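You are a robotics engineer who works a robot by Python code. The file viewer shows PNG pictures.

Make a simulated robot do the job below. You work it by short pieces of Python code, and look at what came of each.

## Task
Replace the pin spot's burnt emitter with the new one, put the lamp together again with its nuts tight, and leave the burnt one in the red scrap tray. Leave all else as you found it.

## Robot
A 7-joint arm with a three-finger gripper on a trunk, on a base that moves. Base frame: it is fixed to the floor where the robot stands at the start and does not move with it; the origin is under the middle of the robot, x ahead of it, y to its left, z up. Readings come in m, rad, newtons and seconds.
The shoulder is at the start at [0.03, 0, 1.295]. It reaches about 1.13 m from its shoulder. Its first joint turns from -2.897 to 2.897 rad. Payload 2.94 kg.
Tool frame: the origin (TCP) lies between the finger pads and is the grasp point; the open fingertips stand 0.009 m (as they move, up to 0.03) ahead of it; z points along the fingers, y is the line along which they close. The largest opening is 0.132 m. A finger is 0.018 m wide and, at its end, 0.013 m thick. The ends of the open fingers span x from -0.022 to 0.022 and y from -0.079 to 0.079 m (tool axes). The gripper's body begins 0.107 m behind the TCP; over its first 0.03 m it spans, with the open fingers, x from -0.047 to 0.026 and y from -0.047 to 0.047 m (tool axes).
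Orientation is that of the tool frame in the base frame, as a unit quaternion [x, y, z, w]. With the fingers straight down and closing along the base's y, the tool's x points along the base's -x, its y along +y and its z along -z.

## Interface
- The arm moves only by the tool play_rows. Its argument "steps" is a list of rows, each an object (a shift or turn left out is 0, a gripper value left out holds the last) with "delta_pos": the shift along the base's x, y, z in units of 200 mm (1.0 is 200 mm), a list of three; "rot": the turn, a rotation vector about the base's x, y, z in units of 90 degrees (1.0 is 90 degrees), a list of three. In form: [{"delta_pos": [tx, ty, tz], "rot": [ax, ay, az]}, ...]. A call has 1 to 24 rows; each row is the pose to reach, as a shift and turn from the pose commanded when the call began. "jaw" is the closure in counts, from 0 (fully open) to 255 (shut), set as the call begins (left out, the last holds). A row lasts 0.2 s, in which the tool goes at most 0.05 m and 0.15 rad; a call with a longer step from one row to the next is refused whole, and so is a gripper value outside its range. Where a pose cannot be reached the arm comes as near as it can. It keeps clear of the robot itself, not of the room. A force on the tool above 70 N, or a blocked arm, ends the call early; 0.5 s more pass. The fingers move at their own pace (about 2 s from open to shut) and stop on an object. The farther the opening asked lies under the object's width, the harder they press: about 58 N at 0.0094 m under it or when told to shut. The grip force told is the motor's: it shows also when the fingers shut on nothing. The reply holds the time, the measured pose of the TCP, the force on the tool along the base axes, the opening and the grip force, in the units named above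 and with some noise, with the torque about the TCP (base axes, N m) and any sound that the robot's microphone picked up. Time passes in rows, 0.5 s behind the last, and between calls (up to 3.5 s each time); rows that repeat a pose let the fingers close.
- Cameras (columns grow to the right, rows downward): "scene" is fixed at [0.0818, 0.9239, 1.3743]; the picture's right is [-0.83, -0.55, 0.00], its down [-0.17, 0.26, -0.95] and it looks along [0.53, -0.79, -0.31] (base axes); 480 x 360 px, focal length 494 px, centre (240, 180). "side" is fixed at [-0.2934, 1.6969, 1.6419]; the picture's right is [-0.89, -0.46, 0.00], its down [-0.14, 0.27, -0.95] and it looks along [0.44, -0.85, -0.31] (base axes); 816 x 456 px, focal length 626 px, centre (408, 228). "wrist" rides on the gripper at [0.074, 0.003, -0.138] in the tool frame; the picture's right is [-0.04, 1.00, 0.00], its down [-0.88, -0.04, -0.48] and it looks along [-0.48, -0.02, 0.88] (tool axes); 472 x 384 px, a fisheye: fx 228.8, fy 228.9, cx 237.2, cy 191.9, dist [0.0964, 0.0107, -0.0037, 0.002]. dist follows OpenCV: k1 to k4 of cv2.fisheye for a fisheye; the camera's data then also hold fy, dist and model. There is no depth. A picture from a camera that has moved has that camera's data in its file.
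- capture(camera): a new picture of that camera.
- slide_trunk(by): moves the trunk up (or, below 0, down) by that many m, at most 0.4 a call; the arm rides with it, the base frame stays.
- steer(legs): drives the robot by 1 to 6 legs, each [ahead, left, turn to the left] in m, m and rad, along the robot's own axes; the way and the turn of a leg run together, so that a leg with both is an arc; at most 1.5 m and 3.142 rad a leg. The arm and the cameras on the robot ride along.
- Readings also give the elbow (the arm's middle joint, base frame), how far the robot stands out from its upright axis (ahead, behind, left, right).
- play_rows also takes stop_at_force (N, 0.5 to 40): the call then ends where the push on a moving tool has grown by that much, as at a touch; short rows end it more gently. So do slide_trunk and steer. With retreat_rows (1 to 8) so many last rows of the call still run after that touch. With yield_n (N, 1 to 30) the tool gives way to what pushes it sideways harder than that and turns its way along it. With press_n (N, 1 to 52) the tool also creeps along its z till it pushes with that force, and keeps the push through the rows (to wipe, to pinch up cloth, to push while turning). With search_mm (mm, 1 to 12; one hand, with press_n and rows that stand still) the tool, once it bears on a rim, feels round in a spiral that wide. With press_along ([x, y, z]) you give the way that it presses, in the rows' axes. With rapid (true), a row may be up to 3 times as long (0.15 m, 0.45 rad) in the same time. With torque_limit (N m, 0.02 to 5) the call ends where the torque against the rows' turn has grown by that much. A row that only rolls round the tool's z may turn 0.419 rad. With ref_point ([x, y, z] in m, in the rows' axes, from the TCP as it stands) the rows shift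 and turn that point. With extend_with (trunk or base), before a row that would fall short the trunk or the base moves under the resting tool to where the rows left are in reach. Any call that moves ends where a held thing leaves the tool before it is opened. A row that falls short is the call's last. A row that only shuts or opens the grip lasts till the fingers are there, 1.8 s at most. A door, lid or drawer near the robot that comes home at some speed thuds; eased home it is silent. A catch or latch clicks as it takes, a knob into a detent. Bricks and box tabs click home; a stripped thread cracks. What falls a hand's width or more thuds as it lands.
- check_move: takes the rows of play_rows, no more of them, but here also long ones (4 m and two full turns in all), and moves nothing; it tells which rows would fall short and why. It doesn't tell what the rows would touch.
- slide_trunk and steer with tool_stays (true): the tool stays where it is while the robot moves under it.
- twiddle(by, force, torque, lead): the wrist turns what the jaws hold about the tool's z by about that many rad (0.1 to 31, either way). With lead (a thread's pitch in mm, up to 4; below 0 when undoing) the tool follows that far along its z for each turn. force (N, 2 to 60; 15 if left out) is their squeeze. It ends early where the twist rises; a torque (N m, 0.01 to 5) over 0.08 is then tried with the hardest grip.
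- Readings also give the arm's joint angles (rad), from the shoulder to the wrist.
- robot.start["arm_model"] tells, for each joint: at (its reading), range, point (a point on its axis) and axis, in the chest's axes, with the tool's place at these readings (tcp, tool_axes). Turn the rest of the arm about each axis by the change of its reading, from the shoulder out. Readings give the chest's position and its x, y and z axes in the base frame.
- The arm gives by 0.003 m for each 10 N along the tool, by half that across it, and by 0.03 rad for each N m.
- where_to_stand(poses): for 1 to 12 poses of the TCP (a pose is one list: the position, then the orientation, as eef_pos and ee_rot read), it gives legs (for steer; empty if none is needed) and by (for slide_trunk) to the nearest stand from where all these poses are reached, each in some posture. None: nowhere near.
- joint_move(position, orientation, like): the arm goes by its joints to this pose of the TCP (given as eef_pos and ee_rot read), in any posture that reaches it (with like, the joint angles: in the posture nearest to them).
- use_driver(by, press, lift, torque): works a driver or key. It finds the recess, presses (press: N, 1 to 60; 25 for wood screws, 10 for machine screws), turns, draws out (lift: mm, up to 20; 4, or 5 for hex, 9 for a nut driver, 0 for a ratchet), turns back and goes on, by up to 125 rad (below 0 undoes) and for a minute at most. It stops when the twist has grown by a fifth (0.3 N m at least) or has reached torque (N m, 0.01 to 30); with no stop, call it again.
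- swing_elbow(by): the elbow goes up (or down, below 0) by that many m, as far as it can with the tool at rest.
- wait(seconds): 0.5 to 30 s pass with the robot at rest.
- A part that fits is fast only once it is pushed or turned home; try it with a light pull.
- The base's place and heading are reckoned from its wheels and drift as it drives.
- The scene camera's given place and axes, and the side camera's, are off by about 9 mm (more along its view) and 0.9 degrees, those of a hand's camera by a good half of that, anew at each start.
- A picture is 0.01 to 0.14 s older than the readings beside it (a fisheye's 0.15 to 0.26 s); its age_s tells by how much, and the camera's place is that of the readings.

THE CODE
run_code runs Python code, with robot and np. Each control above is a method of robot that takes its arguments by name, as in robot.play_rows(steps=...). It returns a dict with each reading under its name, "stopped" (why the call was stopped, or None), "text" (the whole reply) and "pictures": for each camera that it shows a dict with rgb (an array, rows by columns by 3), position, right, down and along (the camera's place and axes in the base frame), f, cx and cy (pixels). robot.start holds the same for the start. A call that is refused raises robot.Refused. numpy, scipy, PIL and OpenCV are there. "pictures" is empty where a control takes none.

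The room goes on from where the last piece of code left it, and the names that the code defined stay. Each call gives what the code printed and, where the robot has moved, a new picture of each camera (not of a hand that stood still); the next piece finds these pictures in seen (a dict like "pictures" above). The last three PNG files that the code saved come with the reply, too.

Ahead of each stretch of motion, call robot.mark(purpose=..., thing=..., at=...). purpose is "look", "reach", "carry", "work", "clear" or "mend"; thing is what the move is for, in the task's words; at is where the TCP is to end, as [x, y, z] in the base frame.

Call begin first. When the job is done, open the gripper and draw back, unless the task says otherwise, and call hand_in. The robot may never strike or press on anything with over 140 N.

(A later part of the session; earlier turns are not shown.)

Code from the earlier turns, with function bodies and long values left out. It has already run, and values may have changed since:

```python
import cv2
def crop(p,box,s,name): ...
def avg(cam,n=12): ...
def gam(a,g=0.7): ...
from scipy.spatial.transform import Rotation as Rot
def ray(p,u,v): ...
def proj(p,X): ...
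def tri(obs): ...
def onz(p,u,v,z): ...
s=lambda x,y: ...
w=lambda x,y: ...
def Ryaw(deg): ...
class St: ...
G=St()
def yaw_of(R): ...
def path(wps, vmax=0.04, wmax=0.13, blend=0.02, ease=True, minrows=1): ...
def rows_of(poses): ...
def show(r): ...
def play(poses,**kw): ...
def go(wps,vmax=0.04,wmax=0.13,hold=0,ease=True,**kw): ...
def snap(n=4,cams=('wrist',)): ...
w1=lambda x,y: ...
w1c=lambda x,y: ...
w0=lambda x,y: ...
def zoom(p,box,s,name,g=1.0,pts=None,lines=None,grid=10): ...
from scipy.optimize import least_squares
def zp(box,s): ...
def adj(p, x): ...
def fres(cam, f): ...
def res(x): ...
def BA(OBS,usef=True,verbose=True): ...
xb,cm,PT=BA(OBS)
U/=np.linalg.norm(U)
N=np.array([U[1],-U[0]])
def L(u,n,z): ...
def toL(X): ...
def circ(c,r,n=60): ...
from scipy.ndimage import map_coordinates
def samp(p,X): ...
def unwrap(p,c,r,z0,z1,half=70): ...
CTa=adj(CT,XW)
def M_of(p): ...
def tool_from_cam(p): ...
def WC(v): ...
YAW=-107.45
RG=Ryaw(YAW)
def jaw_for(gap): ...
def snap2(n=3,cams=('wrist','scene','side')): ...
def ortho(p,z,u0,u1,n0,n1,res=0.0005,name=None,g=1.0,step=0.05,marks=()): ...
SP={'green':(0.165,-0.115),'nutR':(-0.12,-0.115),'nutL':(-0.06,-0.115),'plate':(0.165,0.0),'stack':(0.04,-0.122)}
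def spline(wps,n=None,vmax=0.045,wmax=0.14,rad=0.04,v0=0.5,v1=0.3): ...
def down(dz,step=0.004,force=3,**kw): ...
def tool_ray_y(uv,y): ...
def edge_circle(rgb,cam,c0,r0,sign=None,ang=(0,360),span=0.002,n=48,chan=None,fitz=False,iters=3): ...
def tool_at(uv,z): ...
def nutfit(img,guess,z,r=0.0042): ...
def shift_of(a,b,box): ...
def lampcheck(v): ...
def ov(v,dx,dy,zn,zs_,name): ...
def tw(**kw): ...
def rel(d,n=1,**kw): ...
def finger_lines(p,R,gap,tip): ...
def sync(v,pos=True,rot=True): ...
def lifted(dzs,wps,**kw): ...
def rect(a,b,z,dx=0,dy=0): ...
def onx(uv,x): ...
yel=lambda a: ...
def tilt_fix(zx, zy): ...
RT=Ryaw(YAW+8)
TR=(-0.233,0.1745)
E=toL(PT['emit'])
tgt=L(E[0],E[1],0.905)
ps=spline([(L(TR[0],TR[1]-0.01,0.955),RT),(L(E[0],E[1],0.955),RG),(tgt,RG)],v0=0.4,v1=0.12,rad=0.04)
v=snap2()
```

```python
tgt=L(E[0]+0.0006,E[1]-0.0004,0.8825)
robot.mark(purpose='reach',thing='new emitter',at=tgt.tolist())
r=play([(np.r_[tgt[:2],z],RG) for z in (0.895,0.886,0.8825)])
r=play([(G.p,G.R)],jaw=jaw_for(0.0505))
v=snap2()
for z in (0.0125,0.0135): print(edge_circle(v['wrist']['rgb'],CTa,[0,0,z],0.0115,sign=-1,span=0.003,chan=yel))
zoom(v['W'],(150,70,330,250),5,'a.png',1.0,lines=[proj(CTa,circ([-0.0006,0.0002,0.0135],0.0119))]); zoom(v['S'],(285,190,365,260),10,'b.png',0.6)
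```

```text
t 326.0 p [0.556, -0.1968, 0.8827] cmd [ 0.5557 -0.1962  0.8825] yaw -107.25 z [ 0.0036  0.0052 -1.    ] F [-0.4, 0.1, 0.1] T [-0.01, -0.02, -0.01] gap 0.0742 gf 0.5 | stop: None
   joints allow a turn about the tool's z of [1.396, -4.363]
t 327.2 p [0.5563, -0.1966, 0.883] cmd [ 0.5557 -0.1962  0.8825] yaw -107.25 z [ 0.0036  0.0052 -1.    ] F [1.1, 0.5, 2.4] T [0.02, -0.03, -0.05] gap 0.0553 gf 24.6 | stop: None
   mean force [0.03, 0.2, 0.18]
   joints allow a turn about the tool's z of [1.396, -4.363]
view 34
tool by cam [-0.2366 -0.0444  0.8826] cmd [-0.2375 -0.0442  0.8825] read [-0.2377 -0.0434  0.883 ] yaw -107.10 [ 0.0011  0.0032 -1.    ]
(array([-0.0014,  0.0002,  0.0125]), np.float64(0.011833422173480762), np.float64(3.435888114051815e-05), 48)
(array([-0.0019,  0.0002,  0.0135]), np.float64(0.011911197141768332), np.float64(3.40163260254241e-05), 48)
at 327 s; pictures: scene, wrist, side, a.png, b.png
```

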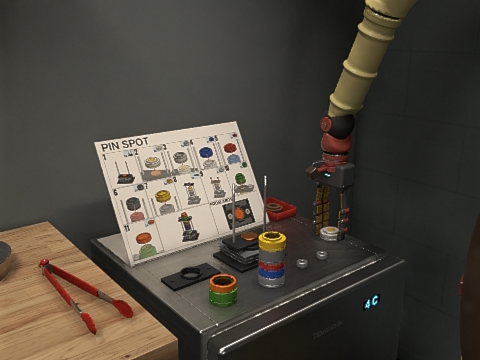

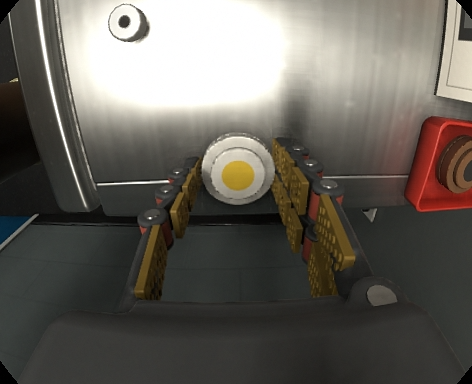

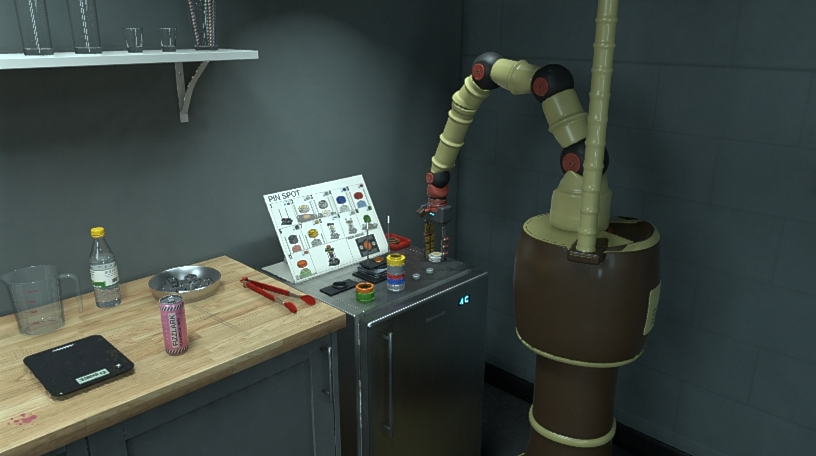

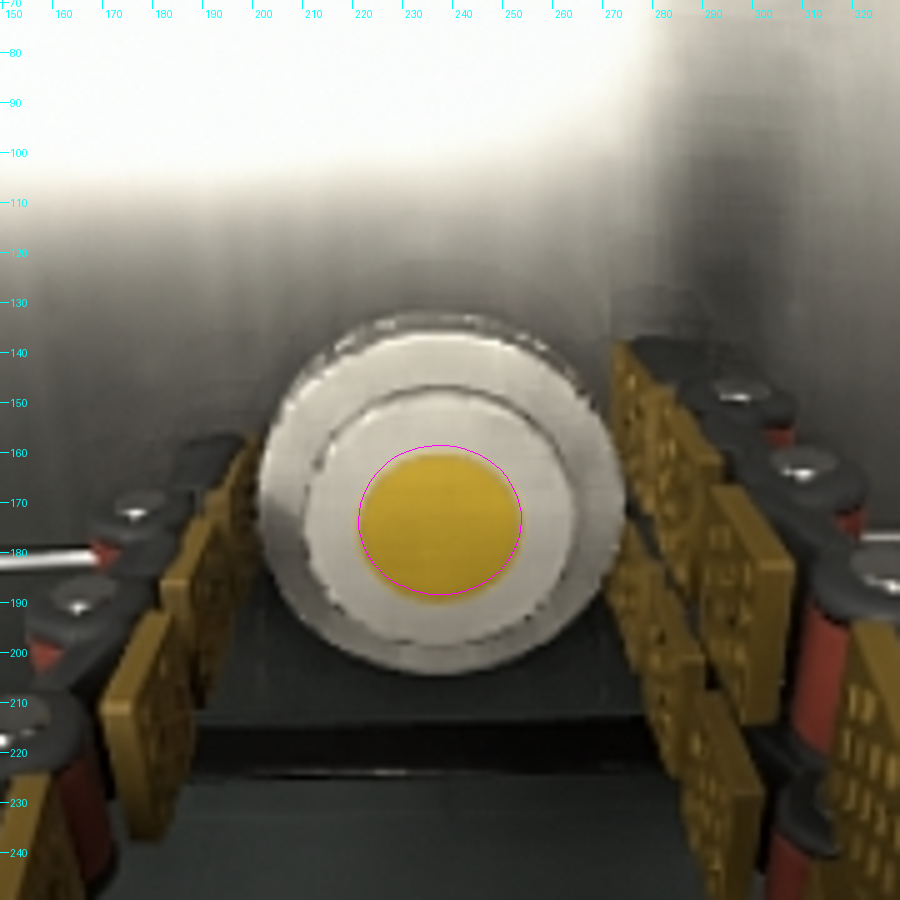

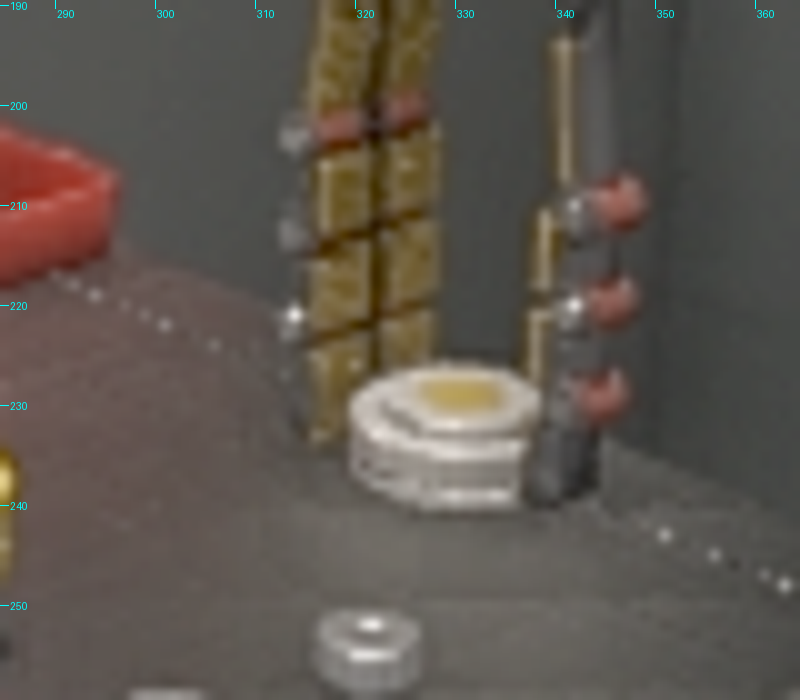

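```python
tilt_fix(0.001,0.002)
hov=L(0.0012,0.0003,0.947)
robot.mark(purpose='carry',thing='new emitter',at=L(0.0012,0.0003,0.933).tolist())
ps=spline([(L(E[0],E[1],0.95),RG),(L(-0.12,-0.085,1.015),RG),(L(0.0,-0.085,1.02),RG),(L(0.0012,0.0003,1.0),RG),(hov,RG)],v0=0.3,v1=0.12,vmax=0.036,rad=0.028)
print(len(ps)); r=play(ps+[ps[-1]]*2)
v=snap2()
def edge_rect(rgb,a,b,z,dx=0,dy=0,segs=None,span=0.002,fitz=True,yaw=0.0,fitsize=False):
    g=cv2.GaussianBlur(rgb.astype(np.float32).mean(2),(0,0),0.5)
    x=np.array([dx,dy,z,yaw,a,b]); obs=[]
    for it in range(3):
        obs=[]
        for kind,sg,lo,hi in segs:
            for t in np.linspace(lo,hi,14):
                P=np.array([sg*x[4],t]) if kind=='x' else np.array([t,sg*x[5]]); e=np.array([sg,0.]) if kind=='x' else np.array([0.,sg])
                ds=np.linspace(-span,span,41); Q=P+ds[:,None]*e; c_,s_=np.cos(x[3]),np.sin(x[3])
                X=np.c_[x[0]+c_*Q[:,0]-s_*Q[:,1],x[1]+s_*Q[:,0]+c_*Q[:,1],np.full(41,x[2])]; uv=proj(CTa,X)
                pr=map_coordinates(g,[uv[:,1],uv[:,0]],order=3,prefilter=False); k=np.argmin(pr[3:-3]-0.5*(pr[:-6]+pr[6:]))+3   # thin dark line
                o,d=ray(CTa,*uv[k]); obs.append((kind,sg,o,d))
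        def res(y):
            xx=x.copy(); xx[:4]=y[:4]
            if fitsize: xx[4:]=y[4:]
            out=[]
            for kind,sg,o,d in obs:
                P=(o+d*(xx[2]-o[2])/d[2])[:2]-xx[:2]; c_,s_=np.cos(xx[3]),np.sin(xx[3]); q=np.array([c_*P[0]+s_*P[1],-s_*P[0]+c_*P[1]])
                out.append((q[0]*sg-xx[4] if kind=='x' else q[1]*sg-xx[5])/0.0002)
            return np.r_[out,(y[2]-z)/(0.003 if fitz else 1e-5),(y[4:]-x[4:])/0.01]
        o_=least_squares(res,x,loss='cauchy',x_scale=0.001); x=o_.x.copy()
        if not fitsize: x[4:]=a,b
    return x,np.median(np.abs(o_.fun))*0.0002
SEG=[('x',1,-0.024,0.024),('y',1,0.034,0.056),('y',-1,0.034,0.056),('x',-1,0.008,0.024),('x',-1,-0.024,-0.008)]
ref,_=edge_rect(G.vemit['wrist']['rgb'],0.06,0.0287,0.0355,segs=SEG,fitz=False,fitsize=True); print('ref',ref,_)
for i,z in ((28,0.036),(30,0.057),(25,0.052),(len(G.views)-1,0.05)):
    print(i,edge_rect(G.views[i]['wrist']['rgb'],ref[4],ref[5],z,dx=ref[0],segs=SEG))
zoom(v['W'],(150,70,330,250),6,'a.png',0.7); zoom(v['S'],(205,180,295,260),10,'b.png',0.6)
```

```text
15
t 331.5 p [0.6675, 0.0168, 0.9476] cmd [0.6697 0.0181 0.947 ] yaw -107.25 z [ 0.002  0.004 -1.   ] F [0.4, 0.3, -0.6] T [0.01, -0.03, 0.02] gap 0.0549 gf 23.9 | stop: None
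   mean force [0.11, -0.22, -0.68]
   joints allow a turn about the tool's z of [1.047, -4.887]
view 35
tool by cam [ 0.0006 -0.0016  0.9467] cmd [0.0012 0.0003 0.947 ] read [-0.0007 -0.0014  0.9476] yaw -107.15 [-0.0015  0.0052 -1.    ]
ref [-0.0003  0.0007  0.0355 -0.0097  0.0595  0.0291] 0.00010845744127663953
28 (array([-0.0004,  0.0006,  0.0393, -0.0133,  0.0595,  0.0291]), np.float64(0.00012790717667510165))
30 (array([ 0.0003,  0.0009,  0.0573, -0.0148,  0.0595,  0.0291]), np.float64(0.0001342832399804303))
25 (array([-0.0002, -0.0007,  0.0518,  0.0116,  0.0595,  0.0291]), np.float64(0.0001683095371291278))
35 (array([-0.0001, -0.0002,  0.051 ,  0.043 ,  0.0595,  0.0291]), np.float64(0.00031184236860570466))
at 331 s; pictures: scene, wrist, side, a.png, b.png
```

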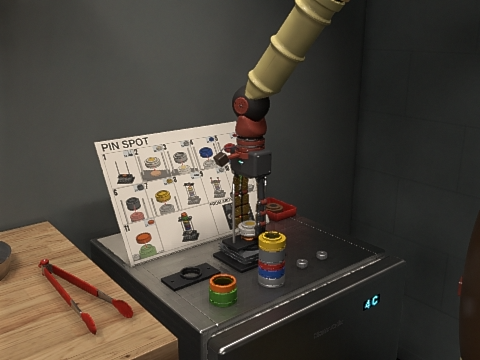

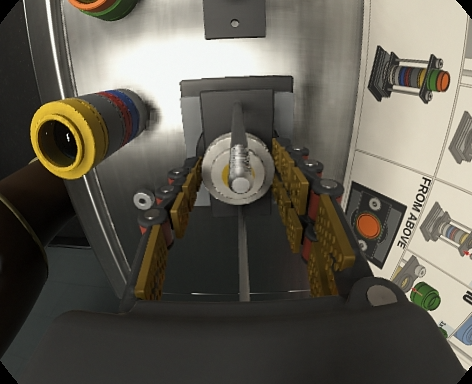

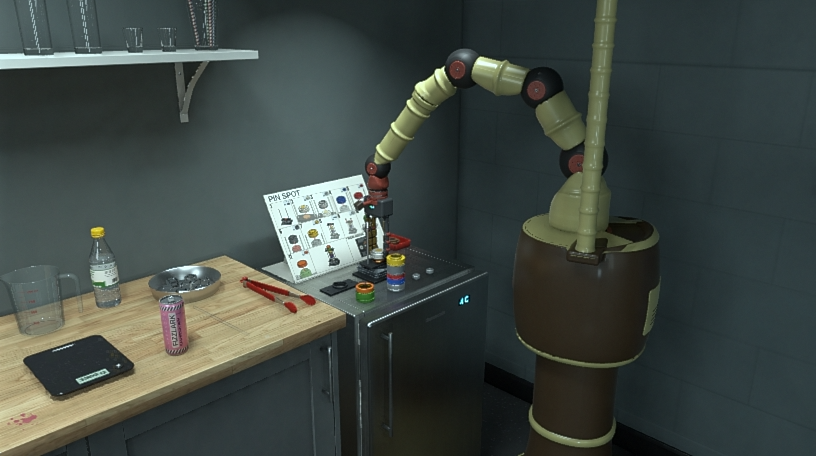

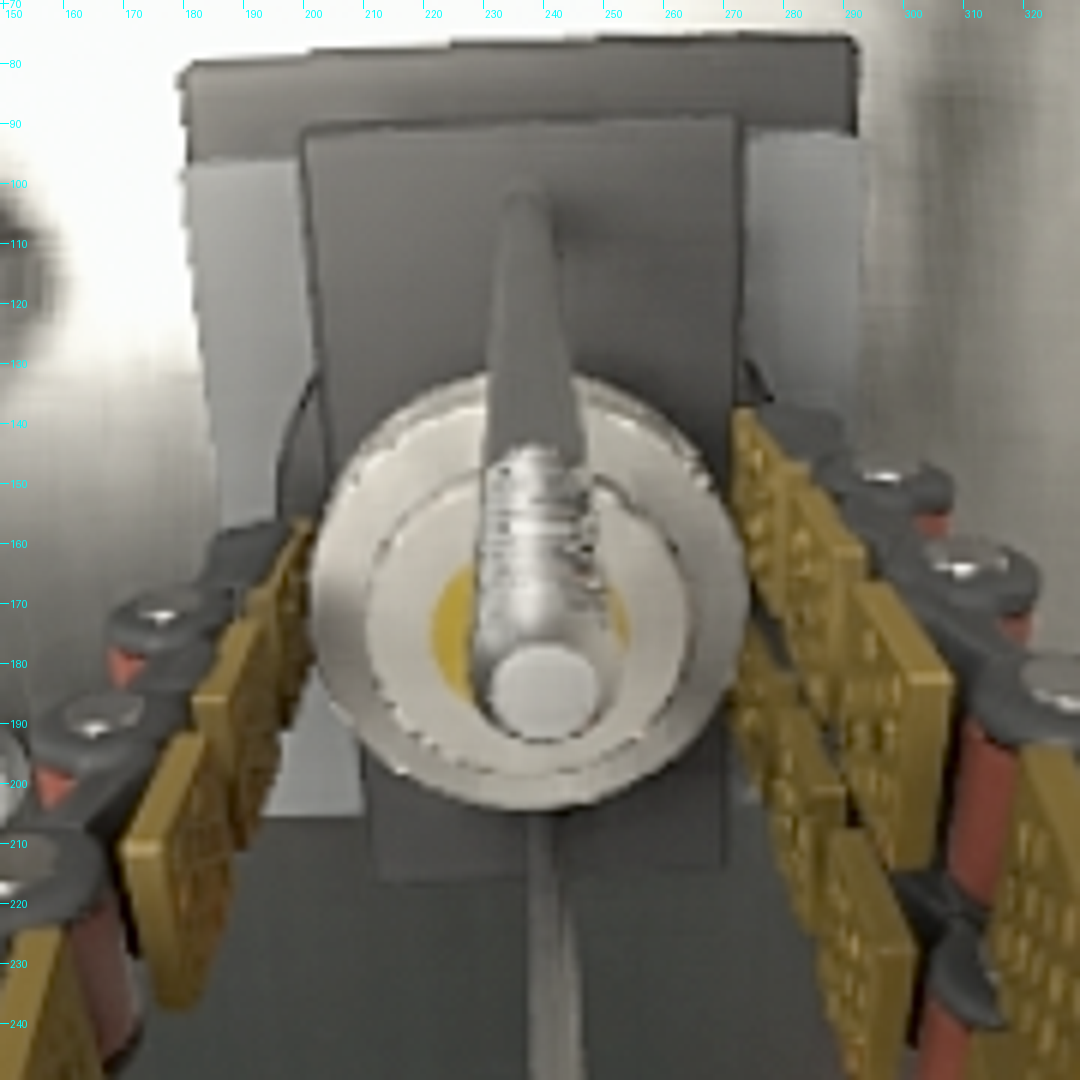

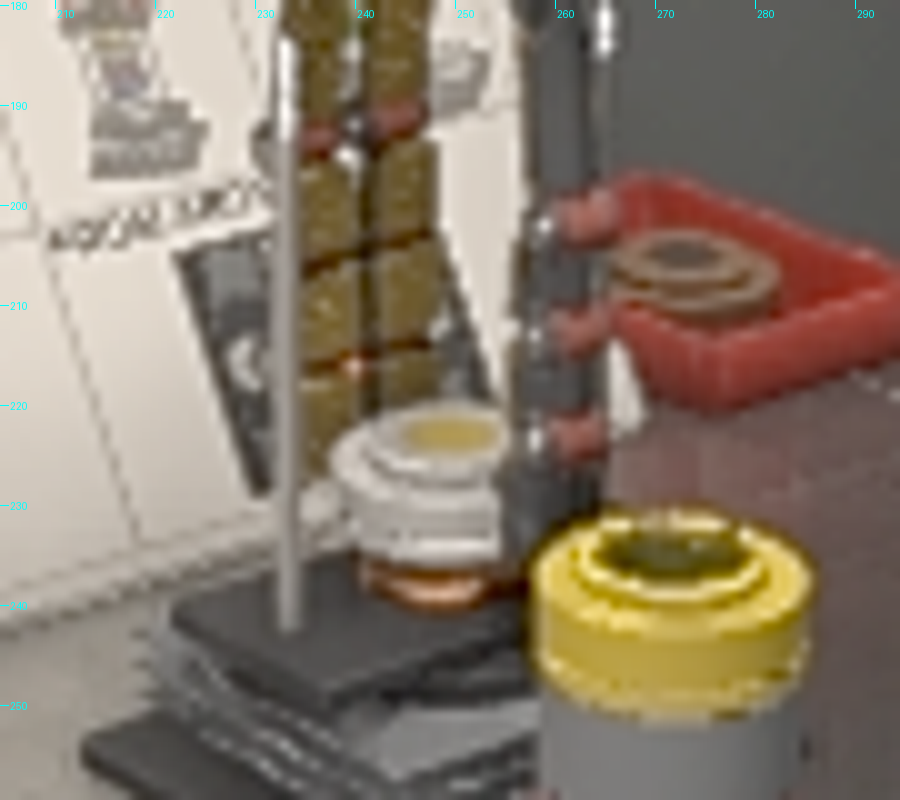

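```python
zz=zp((150,70),6)
refc=[zz(270,122),zz(744,101),zz(360,914),zz(737,909)]
RP=np.array([tool_at(uv,0.0355) for uv in refc]); print(RP)
RODREF=tool_at(zz(508,868),-0.1055); print(RODREF)
def pose_vs(RP,uvs,z0,tilt=False):
    f=lambda x:np.r_[(proj(CTa,Rot.from_rotvec(x[3:]).apply(RP)+x[:3])-np.array(uvs)).ravel()/0.3,(x[2]-z0)/0.002,x[3:5]/0.003]
    o=least_squares(f,np.r_[0,0,z0,0,0,0],x_scale=0.001); return o.x,np.round(o.fun*0.3,2)
cur=[zz(302,127),zz(742,117),zz(378,883),zz(727,868)]
print(pose_vs(RP,cur,0.014)); 
x_,f_=pose_vs(np.vstack([RP,RODREF]),cur+[zz(546,692)],0.014); print(x_,f_)
print('seat in tool',Rot.from_rotvec(x_[3:]).apply([-0.0006,0.0002,0.0355])+x_[:3])
print(edge_circle(v['wrist']['rgb'],CTa,[-0.0019,0,0.0185],0.028,sign=-1,ang=(110,250)),edge_circle(G.views[34]['wrist']['rgb'],CTa,[-0.0019,0,0.0185],0.028,sign=-1,ang=(110,250)))
```

```text
[[ 0.0588 -0.029   0.0355]
 [ 0.059   0.0289  0.0355]
 [-0.0583 -0.0281  0.0355]
 [-0.0599  0.0312  0.0355]]
[ 0.0442  0.0001 -0.1055]
(array([-0.0022,  0.0015,  0.0135,  0.0032, -0.    ,  0.0072]), array([ 0.01,  0.56, -0.07, -0.34, -0.52, -1.11,  0.65,  0.85, -0.07,  0.32, -0.  ]))
[-0.002   0.0013  0.014  -0.0016 -0.0061  0.0064] [ 0.04  0.5  -0.36 -0.44 -0.53 -1.26  0.63  0.83  0.08  0.09  0.   -0.16 -0.61]
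seat in tool [-0.0028  0.0015  0.0495]
(array([-0.002 ,  0.0001,  0.0185]), np.float64(0.027498264316973924), np.float64(0.00015687325988181754), 48) (array([-0.0015, -0.    ,  0.0185]), np.float64(0.027955214188650202), np.float64(0.00014244876143519773), 48)
at 331 s; pictures: none, as the robot has not moved
```

```python
def dL(du,dn,dz=0): return np.r_[du*U+dn*N,dz]
p0=G.p+dL(-0.0009,0.0013)
r=play([(p0+[0,0,-dz],RG) for dz in (0.002,0.004,0.007,0.010,0.013,0.016,0.019)],stop_at_force=6)
if r['stopped']: G.p[:2]=p0[:2]; G.R=RG
v=snap2()
zoom(v['W'],(150,70,330,250),6,'a.png',0.7); zoom(v['S'],(205,180,295,260),10,'b.png',0.6)
```

```text
t 333.4 p [0.6695, 0.0158, 0.936] cmd [0.6695 0.0158 0.936 ] yaw -107.25 z [-0.0019  0.006  -1.    ] F [-1.7, 2.4, -0.5] T [0.08, 0.09, 0.01] gap 0.0549 gf 23.8 | stop: stopped in row 7: the force on the tool changed by as much as was asked; the commanded pose now lies on the row's line, as far along as the tool got
   joints allow a turn about the tool's z of [1.047, -4.887]
   stopped in row 7 the force on the tool changed by as much as was asked; the commanded pose now lies on the row's line, as far along as the tool got
view 36
tool by cam [0.0007 0.0014 0.9335] cmd [0.0003 0.0016 0.936 ] read [-0.0011  0.0008  0.936 ] yaw -107.14 [-0.0031  0.0046 -1.    ]
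at 333 s; pictures: scene, wrist, side, a.png, b.png
```

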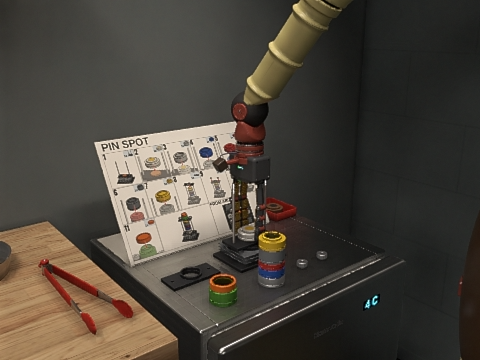

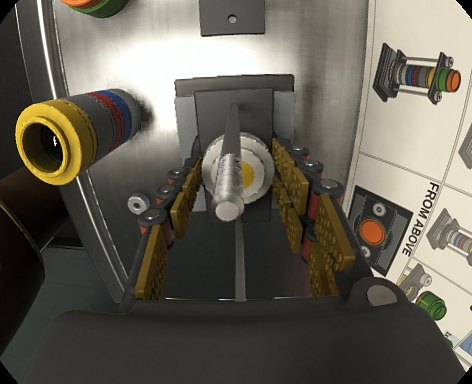

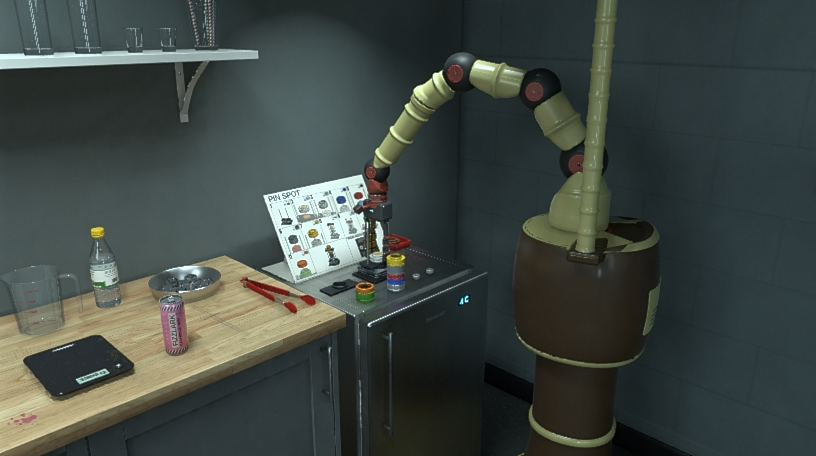

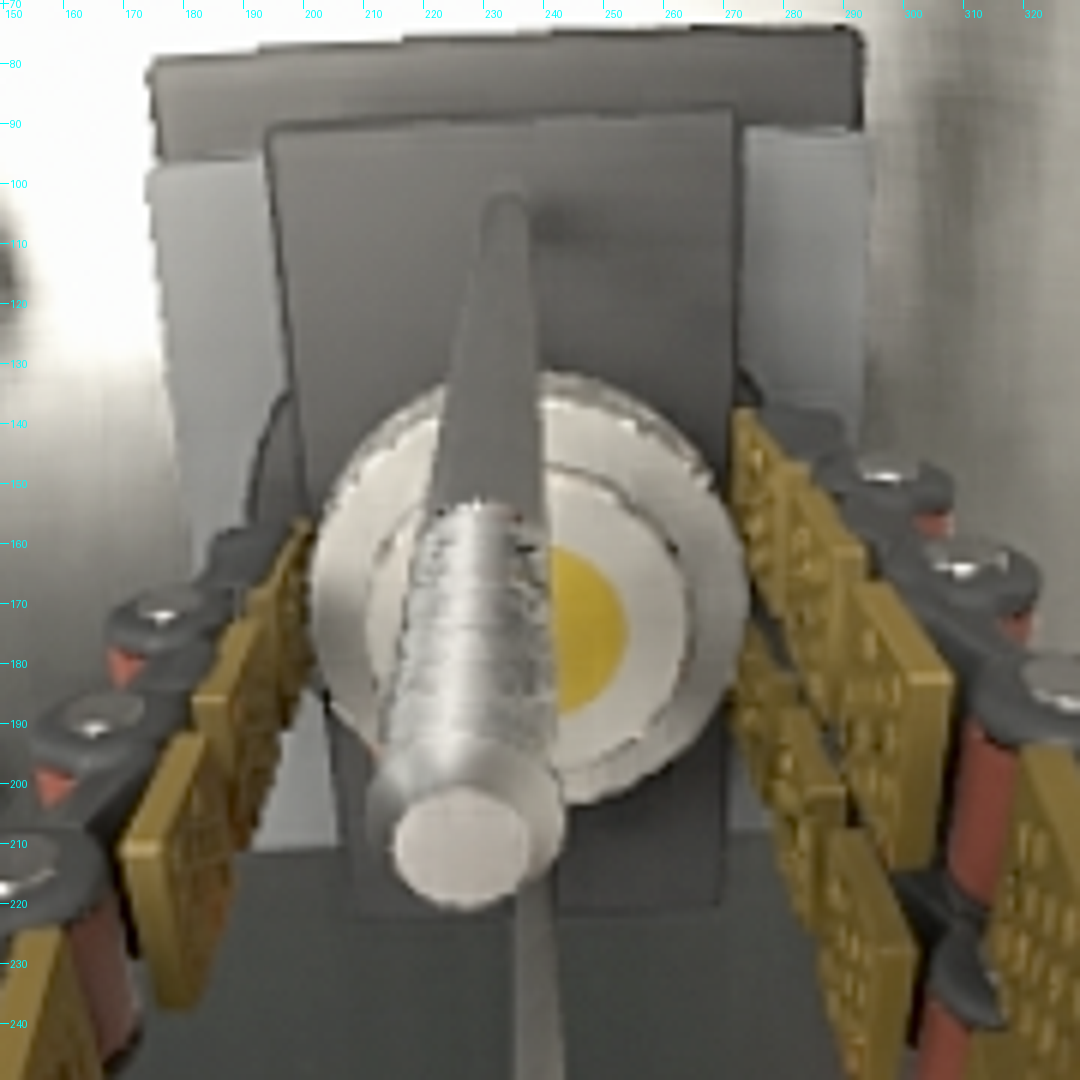

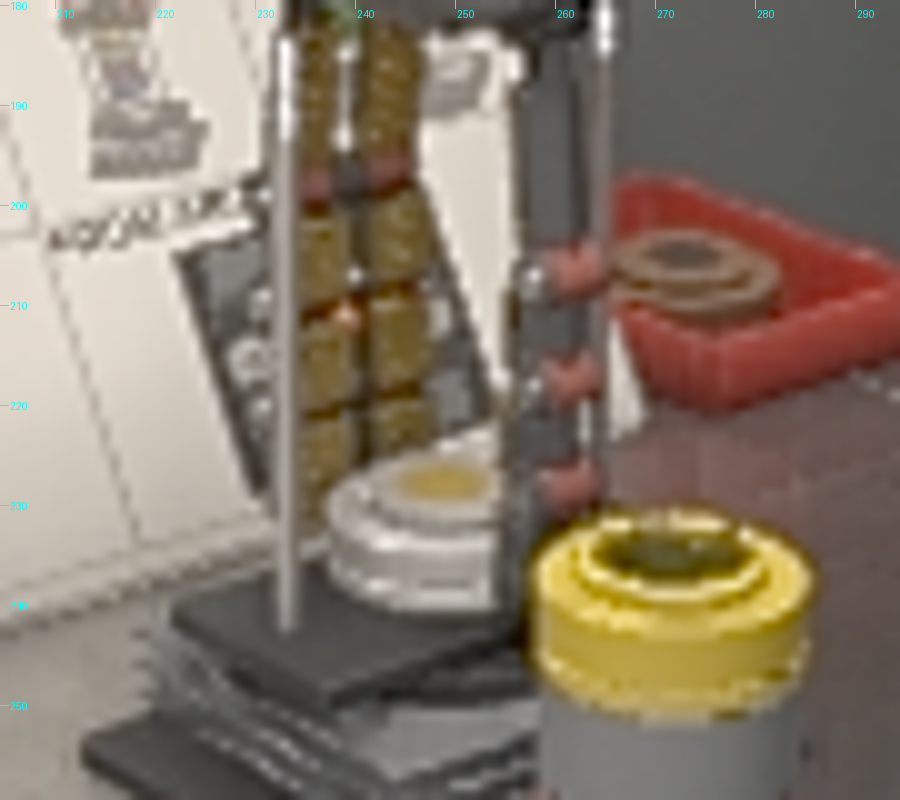

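```python
G.p[2]=0.9342
p1=G.p+dL(0.0003,-0.0009,-0.0018)
r=play([(p1,RG)]*2)
robot.mark(purpose='clear',thing='new emitter',at=L(0,0,1.0).tolist())
r=play([(G.p,G.R)],jaw=jaw_for(0.076))
v=snap2()
im=np.hstack([gam(x[210:250,228:268],0.7) for x in (G.views[28]['S']['rgb'],v['S']['rgb'])]); zoom(im,(0,0,80,40),17,'b.png',grid=5)
zoom(v['W'],(150,70,330,250),6,'a.png',0.7)
```

```text
t 333.8 p [0.6675, 0.0158, 0.9347] cmd [0.6699 0.0174 0.9324] yaw -107.15 z [ 0.0041  0.008  -1.    ] F [0.1, 2.0, -0.9] T [0.06, -0.03, -0.03] gap 0.0549 gf 24.0 | stop: None
   joints allow a turn about the tool's z of [1.047, -4.887]
t 334.8 p [0.6681, 0.0162, 0.9337] cmd [0.6699 0.0174 0.9324] yaw -107.25 z [ 0.002  0.004 -1.   ] F [0.6, 0.7, 0.0] T [-0.01, 0.0, 0.0] gap 0.0752 gf 0.6 | stop: None
   mean force [0.3, 1.03, -0.35]
   joints allow a turn about the tool's z of [1.047, -4.887]
view 37
tool by cam [0.0015 0.0005 0.9335] cmd [0.0006 0.0007 0.9324] read [-0.0011 -0.0006  0.9337] yaw -107.20 [ 0.0011  0.0042 -1.    ]
at 335 s; pictures: scene, wrist, side, b.png, a.png
```

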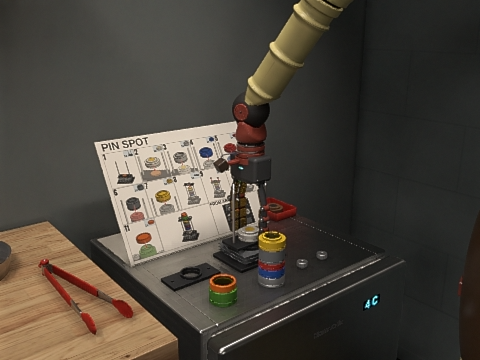

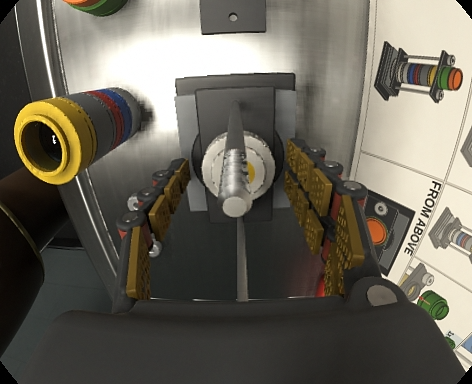

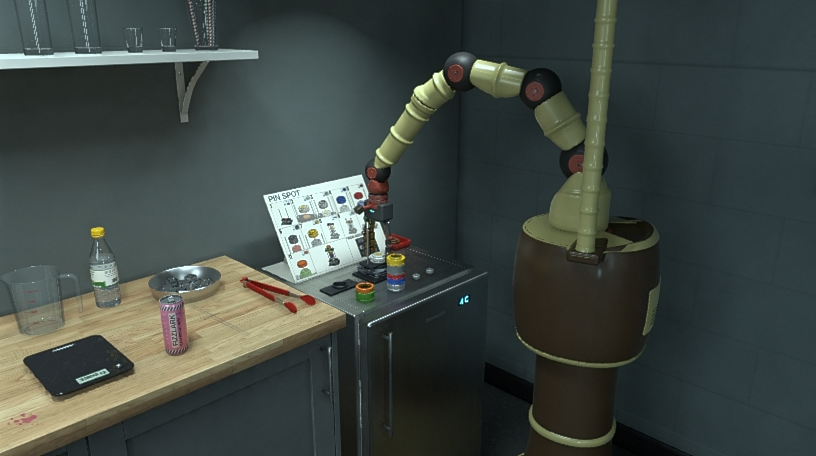

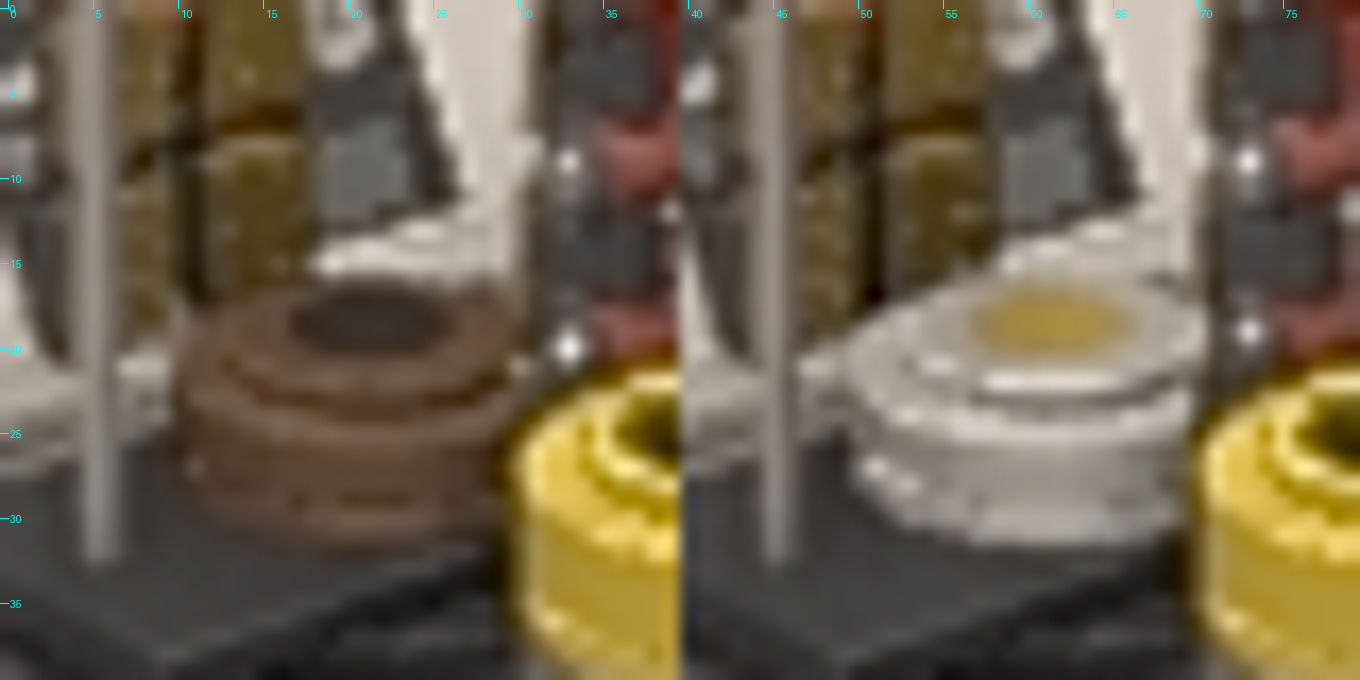

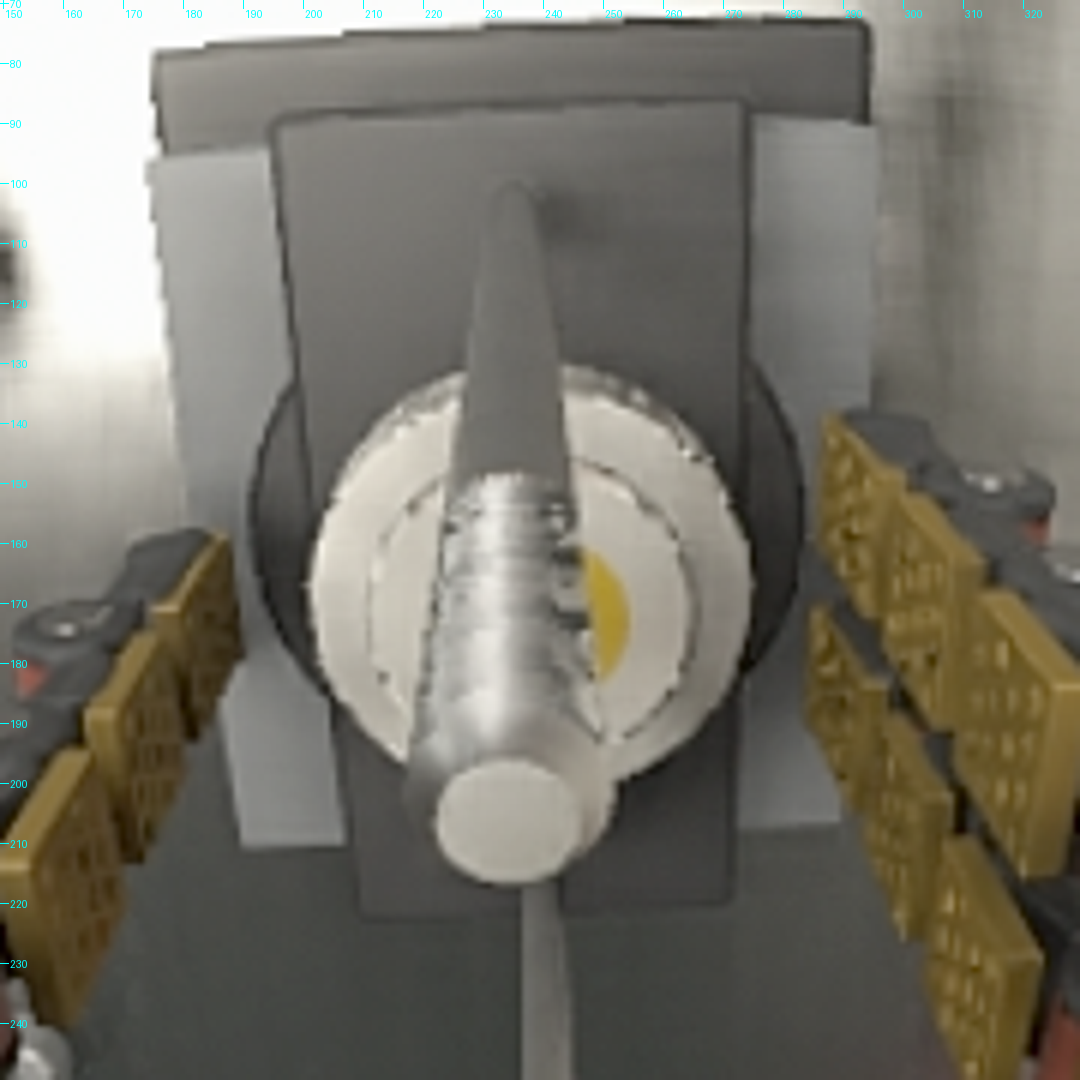

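```python
G.p=G.p+[0,0,0.001]; tilt_fix(0.0015,0.004)
u,n=SP['stack']; tgt=L(u,n,0.8832)
robot.mark(purpose='reach',thing='stack of rings',at=tgt.tolist())
ps=spline([(L(0,0,1.02),RG),(L(0,-0.082,1.025),RG),(L(u,n,1.022),RG),(L(u,n,0.975),RG)],v0=0.3,v1=0.4,vmax=0.035,rad=0.02)
ps+=[(L(u,n,z),RG) for z in (0.955,0.932,0.91,0.894,0.886,0.8832,0.8832,0.8832)]
print(len(ps)); r=play(ps)
v=snap2()
def yelfit(v,z=-0.0675): return edge_circle(v['wrist']['rgb'],CTa,[0.0,0.0,z],0.0278,sign=-1,ang=(100,260),chan=yel,span=0.003)
for vv in (G.vstack,G.views[27],v): print(yelfit(vv))
zoom(v['W'],(110,60,370,320),4,'a.png',0.6); zoom(v['S'],(225,190,315,300),9,'b.png',0.6)
```

```text
18
t 338.5 p [0.5625, 0.0915, 0.884] cmd [0.5647 0.0918 0.8832] yaw -107.25 z [-0.0016 -0.0012 -1.    ] F [-0.8, 0.5, 0.6] T [-0.01, -0.03, 0.01] gap 0.0752 gf 0.1 | stop: None
   mean force [0.24, 0.02, 0.04]
   joints allow a turn about the tool's z of [0.873, -5.061]
view 38
tool by cam [ 0.0398 -0.1235  0.8842] cmd [ 0.04   -0.122   0.8832] read [ 0.039 -0.124  0.884] yaw -107.13 [-0.0038 -0.0034 -1.    ]
(array([-0.0012, -0.0001, -0.0675]), np.float64(0.02836403011207769), np.float64(0.00011003409098436778), 48)
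(array([ 0.0002, -0.0003, -0.0675]), np.float64(0.028758462160431656), np.float64(0.00036614273748064585), 48)
(array([-0.0007, -0.0007, -0.0675]), np.float64(0.027489892819920588), np.float64(0.00017679852284956804), 48)
at 339 s; pictures: scene, wrist, side, a.png, b.png
```

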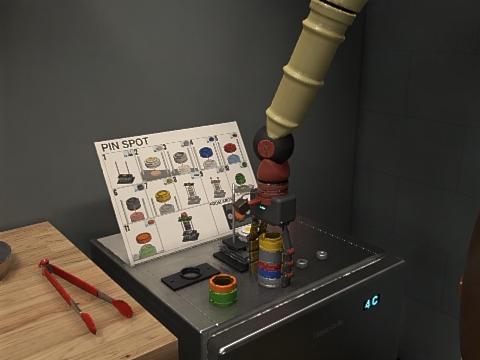

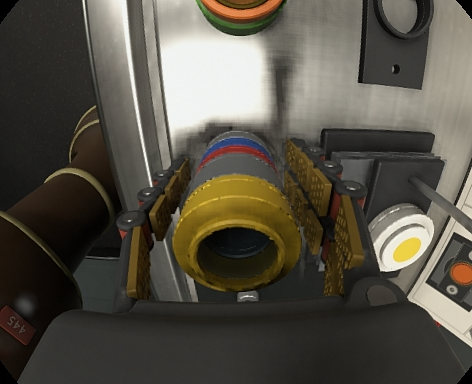

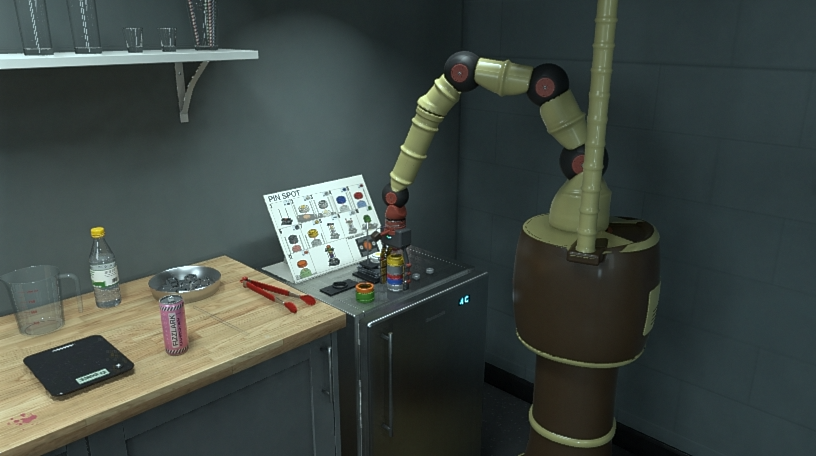

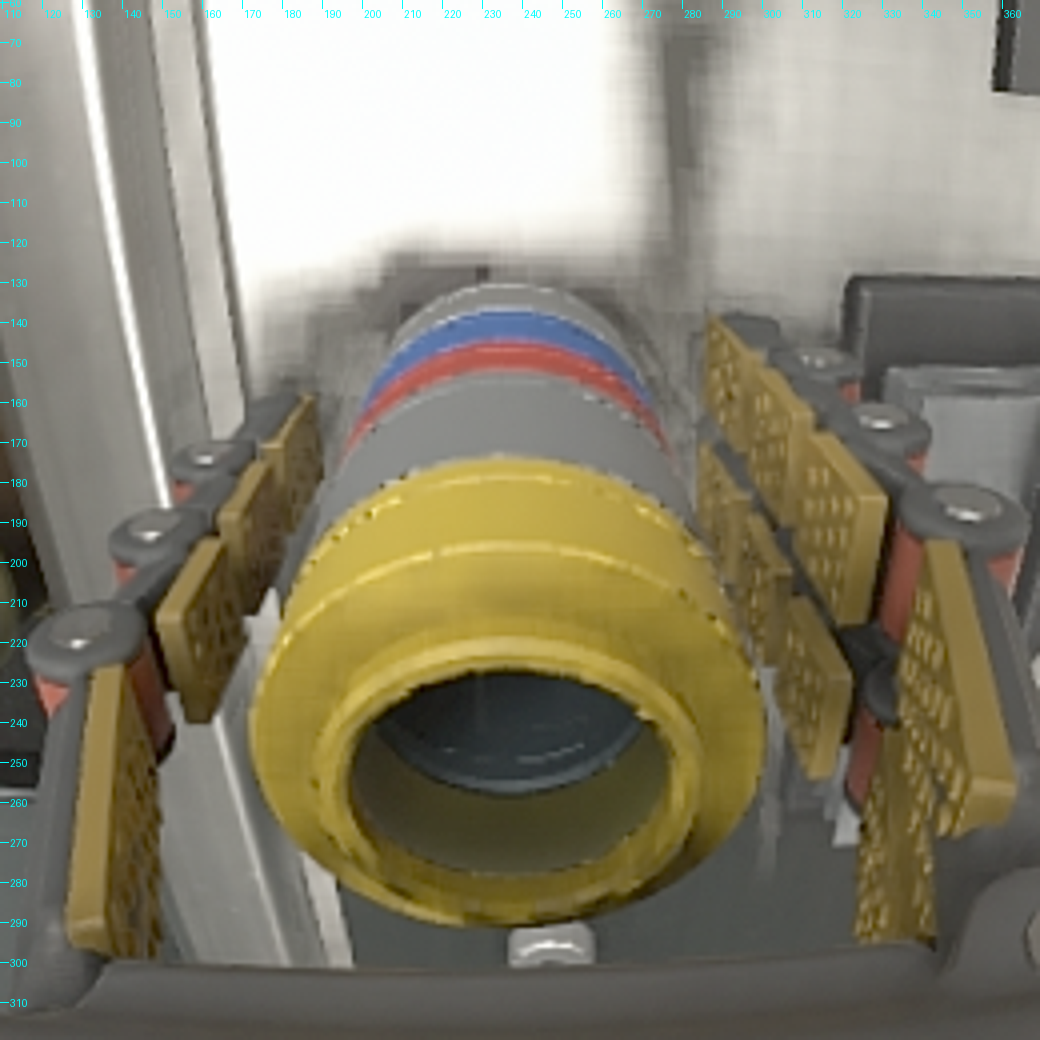

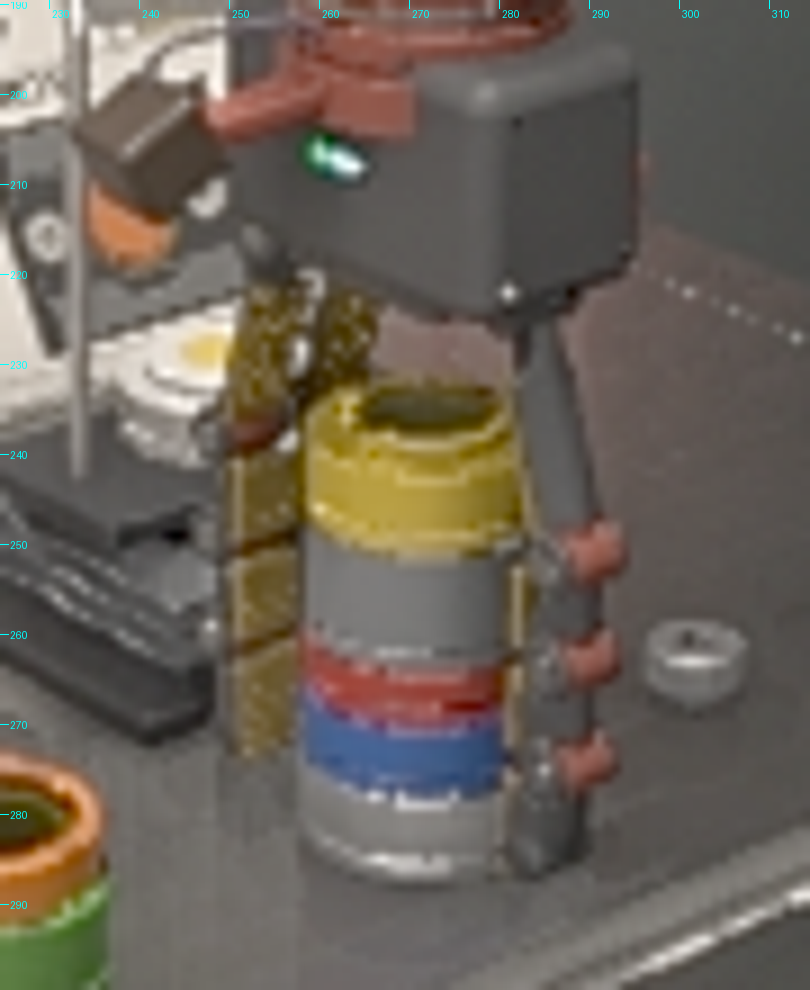

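```python
tgt=G.p+dL(0,-0.0004,-0.0009)
r=play([(tgt,RG)]*5,jaw=jaw_for(0.0485))
robot.mark(purpose='carry',thing='stack of rings',at=L(0,0,0.949).tolist())
p0=G.p.copy()
r=play([(p0+[0,0,dz],RG) for dz in (0.002,0.007,0.013)])
v=snap2()
zoom(v['W'],(110,60,370,320),4,'a.png',0.6); zoom(v['S'],(225,190,315,300),9,'b.png',0.6)
```

```text
t 340.7 p [0.5634, 0.0895, 0.883] cmd [0.5643 0.092  0.8823] yaw -107.25 z [-0.0048 -0.0036 -1.    ] F [0.6, -0.4, 0.0] T [0.03, 0.04, -0.01] gap 0.0547 gf 34.5 | stop: None
   mean force [0.08, -0.93, 0.62]
   joints allow a turn about the tool's z of [0.873, -5.061]
t 341.8 p [0.5626, 0.0916, 0.8982] cmd [0.5643 0.092  0.8953] yaw -107.25 z [-0.002 -0.004 -1.   ] F [0.5, -0.8, -4.1] T [-0.03, -0.01, 0.01] gap 0.0547 gf 33.9 | stop: None
   joints allow a turn about the tool's z of [0.873, -5.061]
view 39
tool by cam [ 0.0407 -0.1236  0.8964] cmd [ 0.04   -0.1224  0.8953] read [ 0.0392 -0.1239  0.8982] yaw -107.21 [-0.0047 -0.0023 -1.    ]
at 342 s; pictures: scene, wrist, side, a.png, b.png
```

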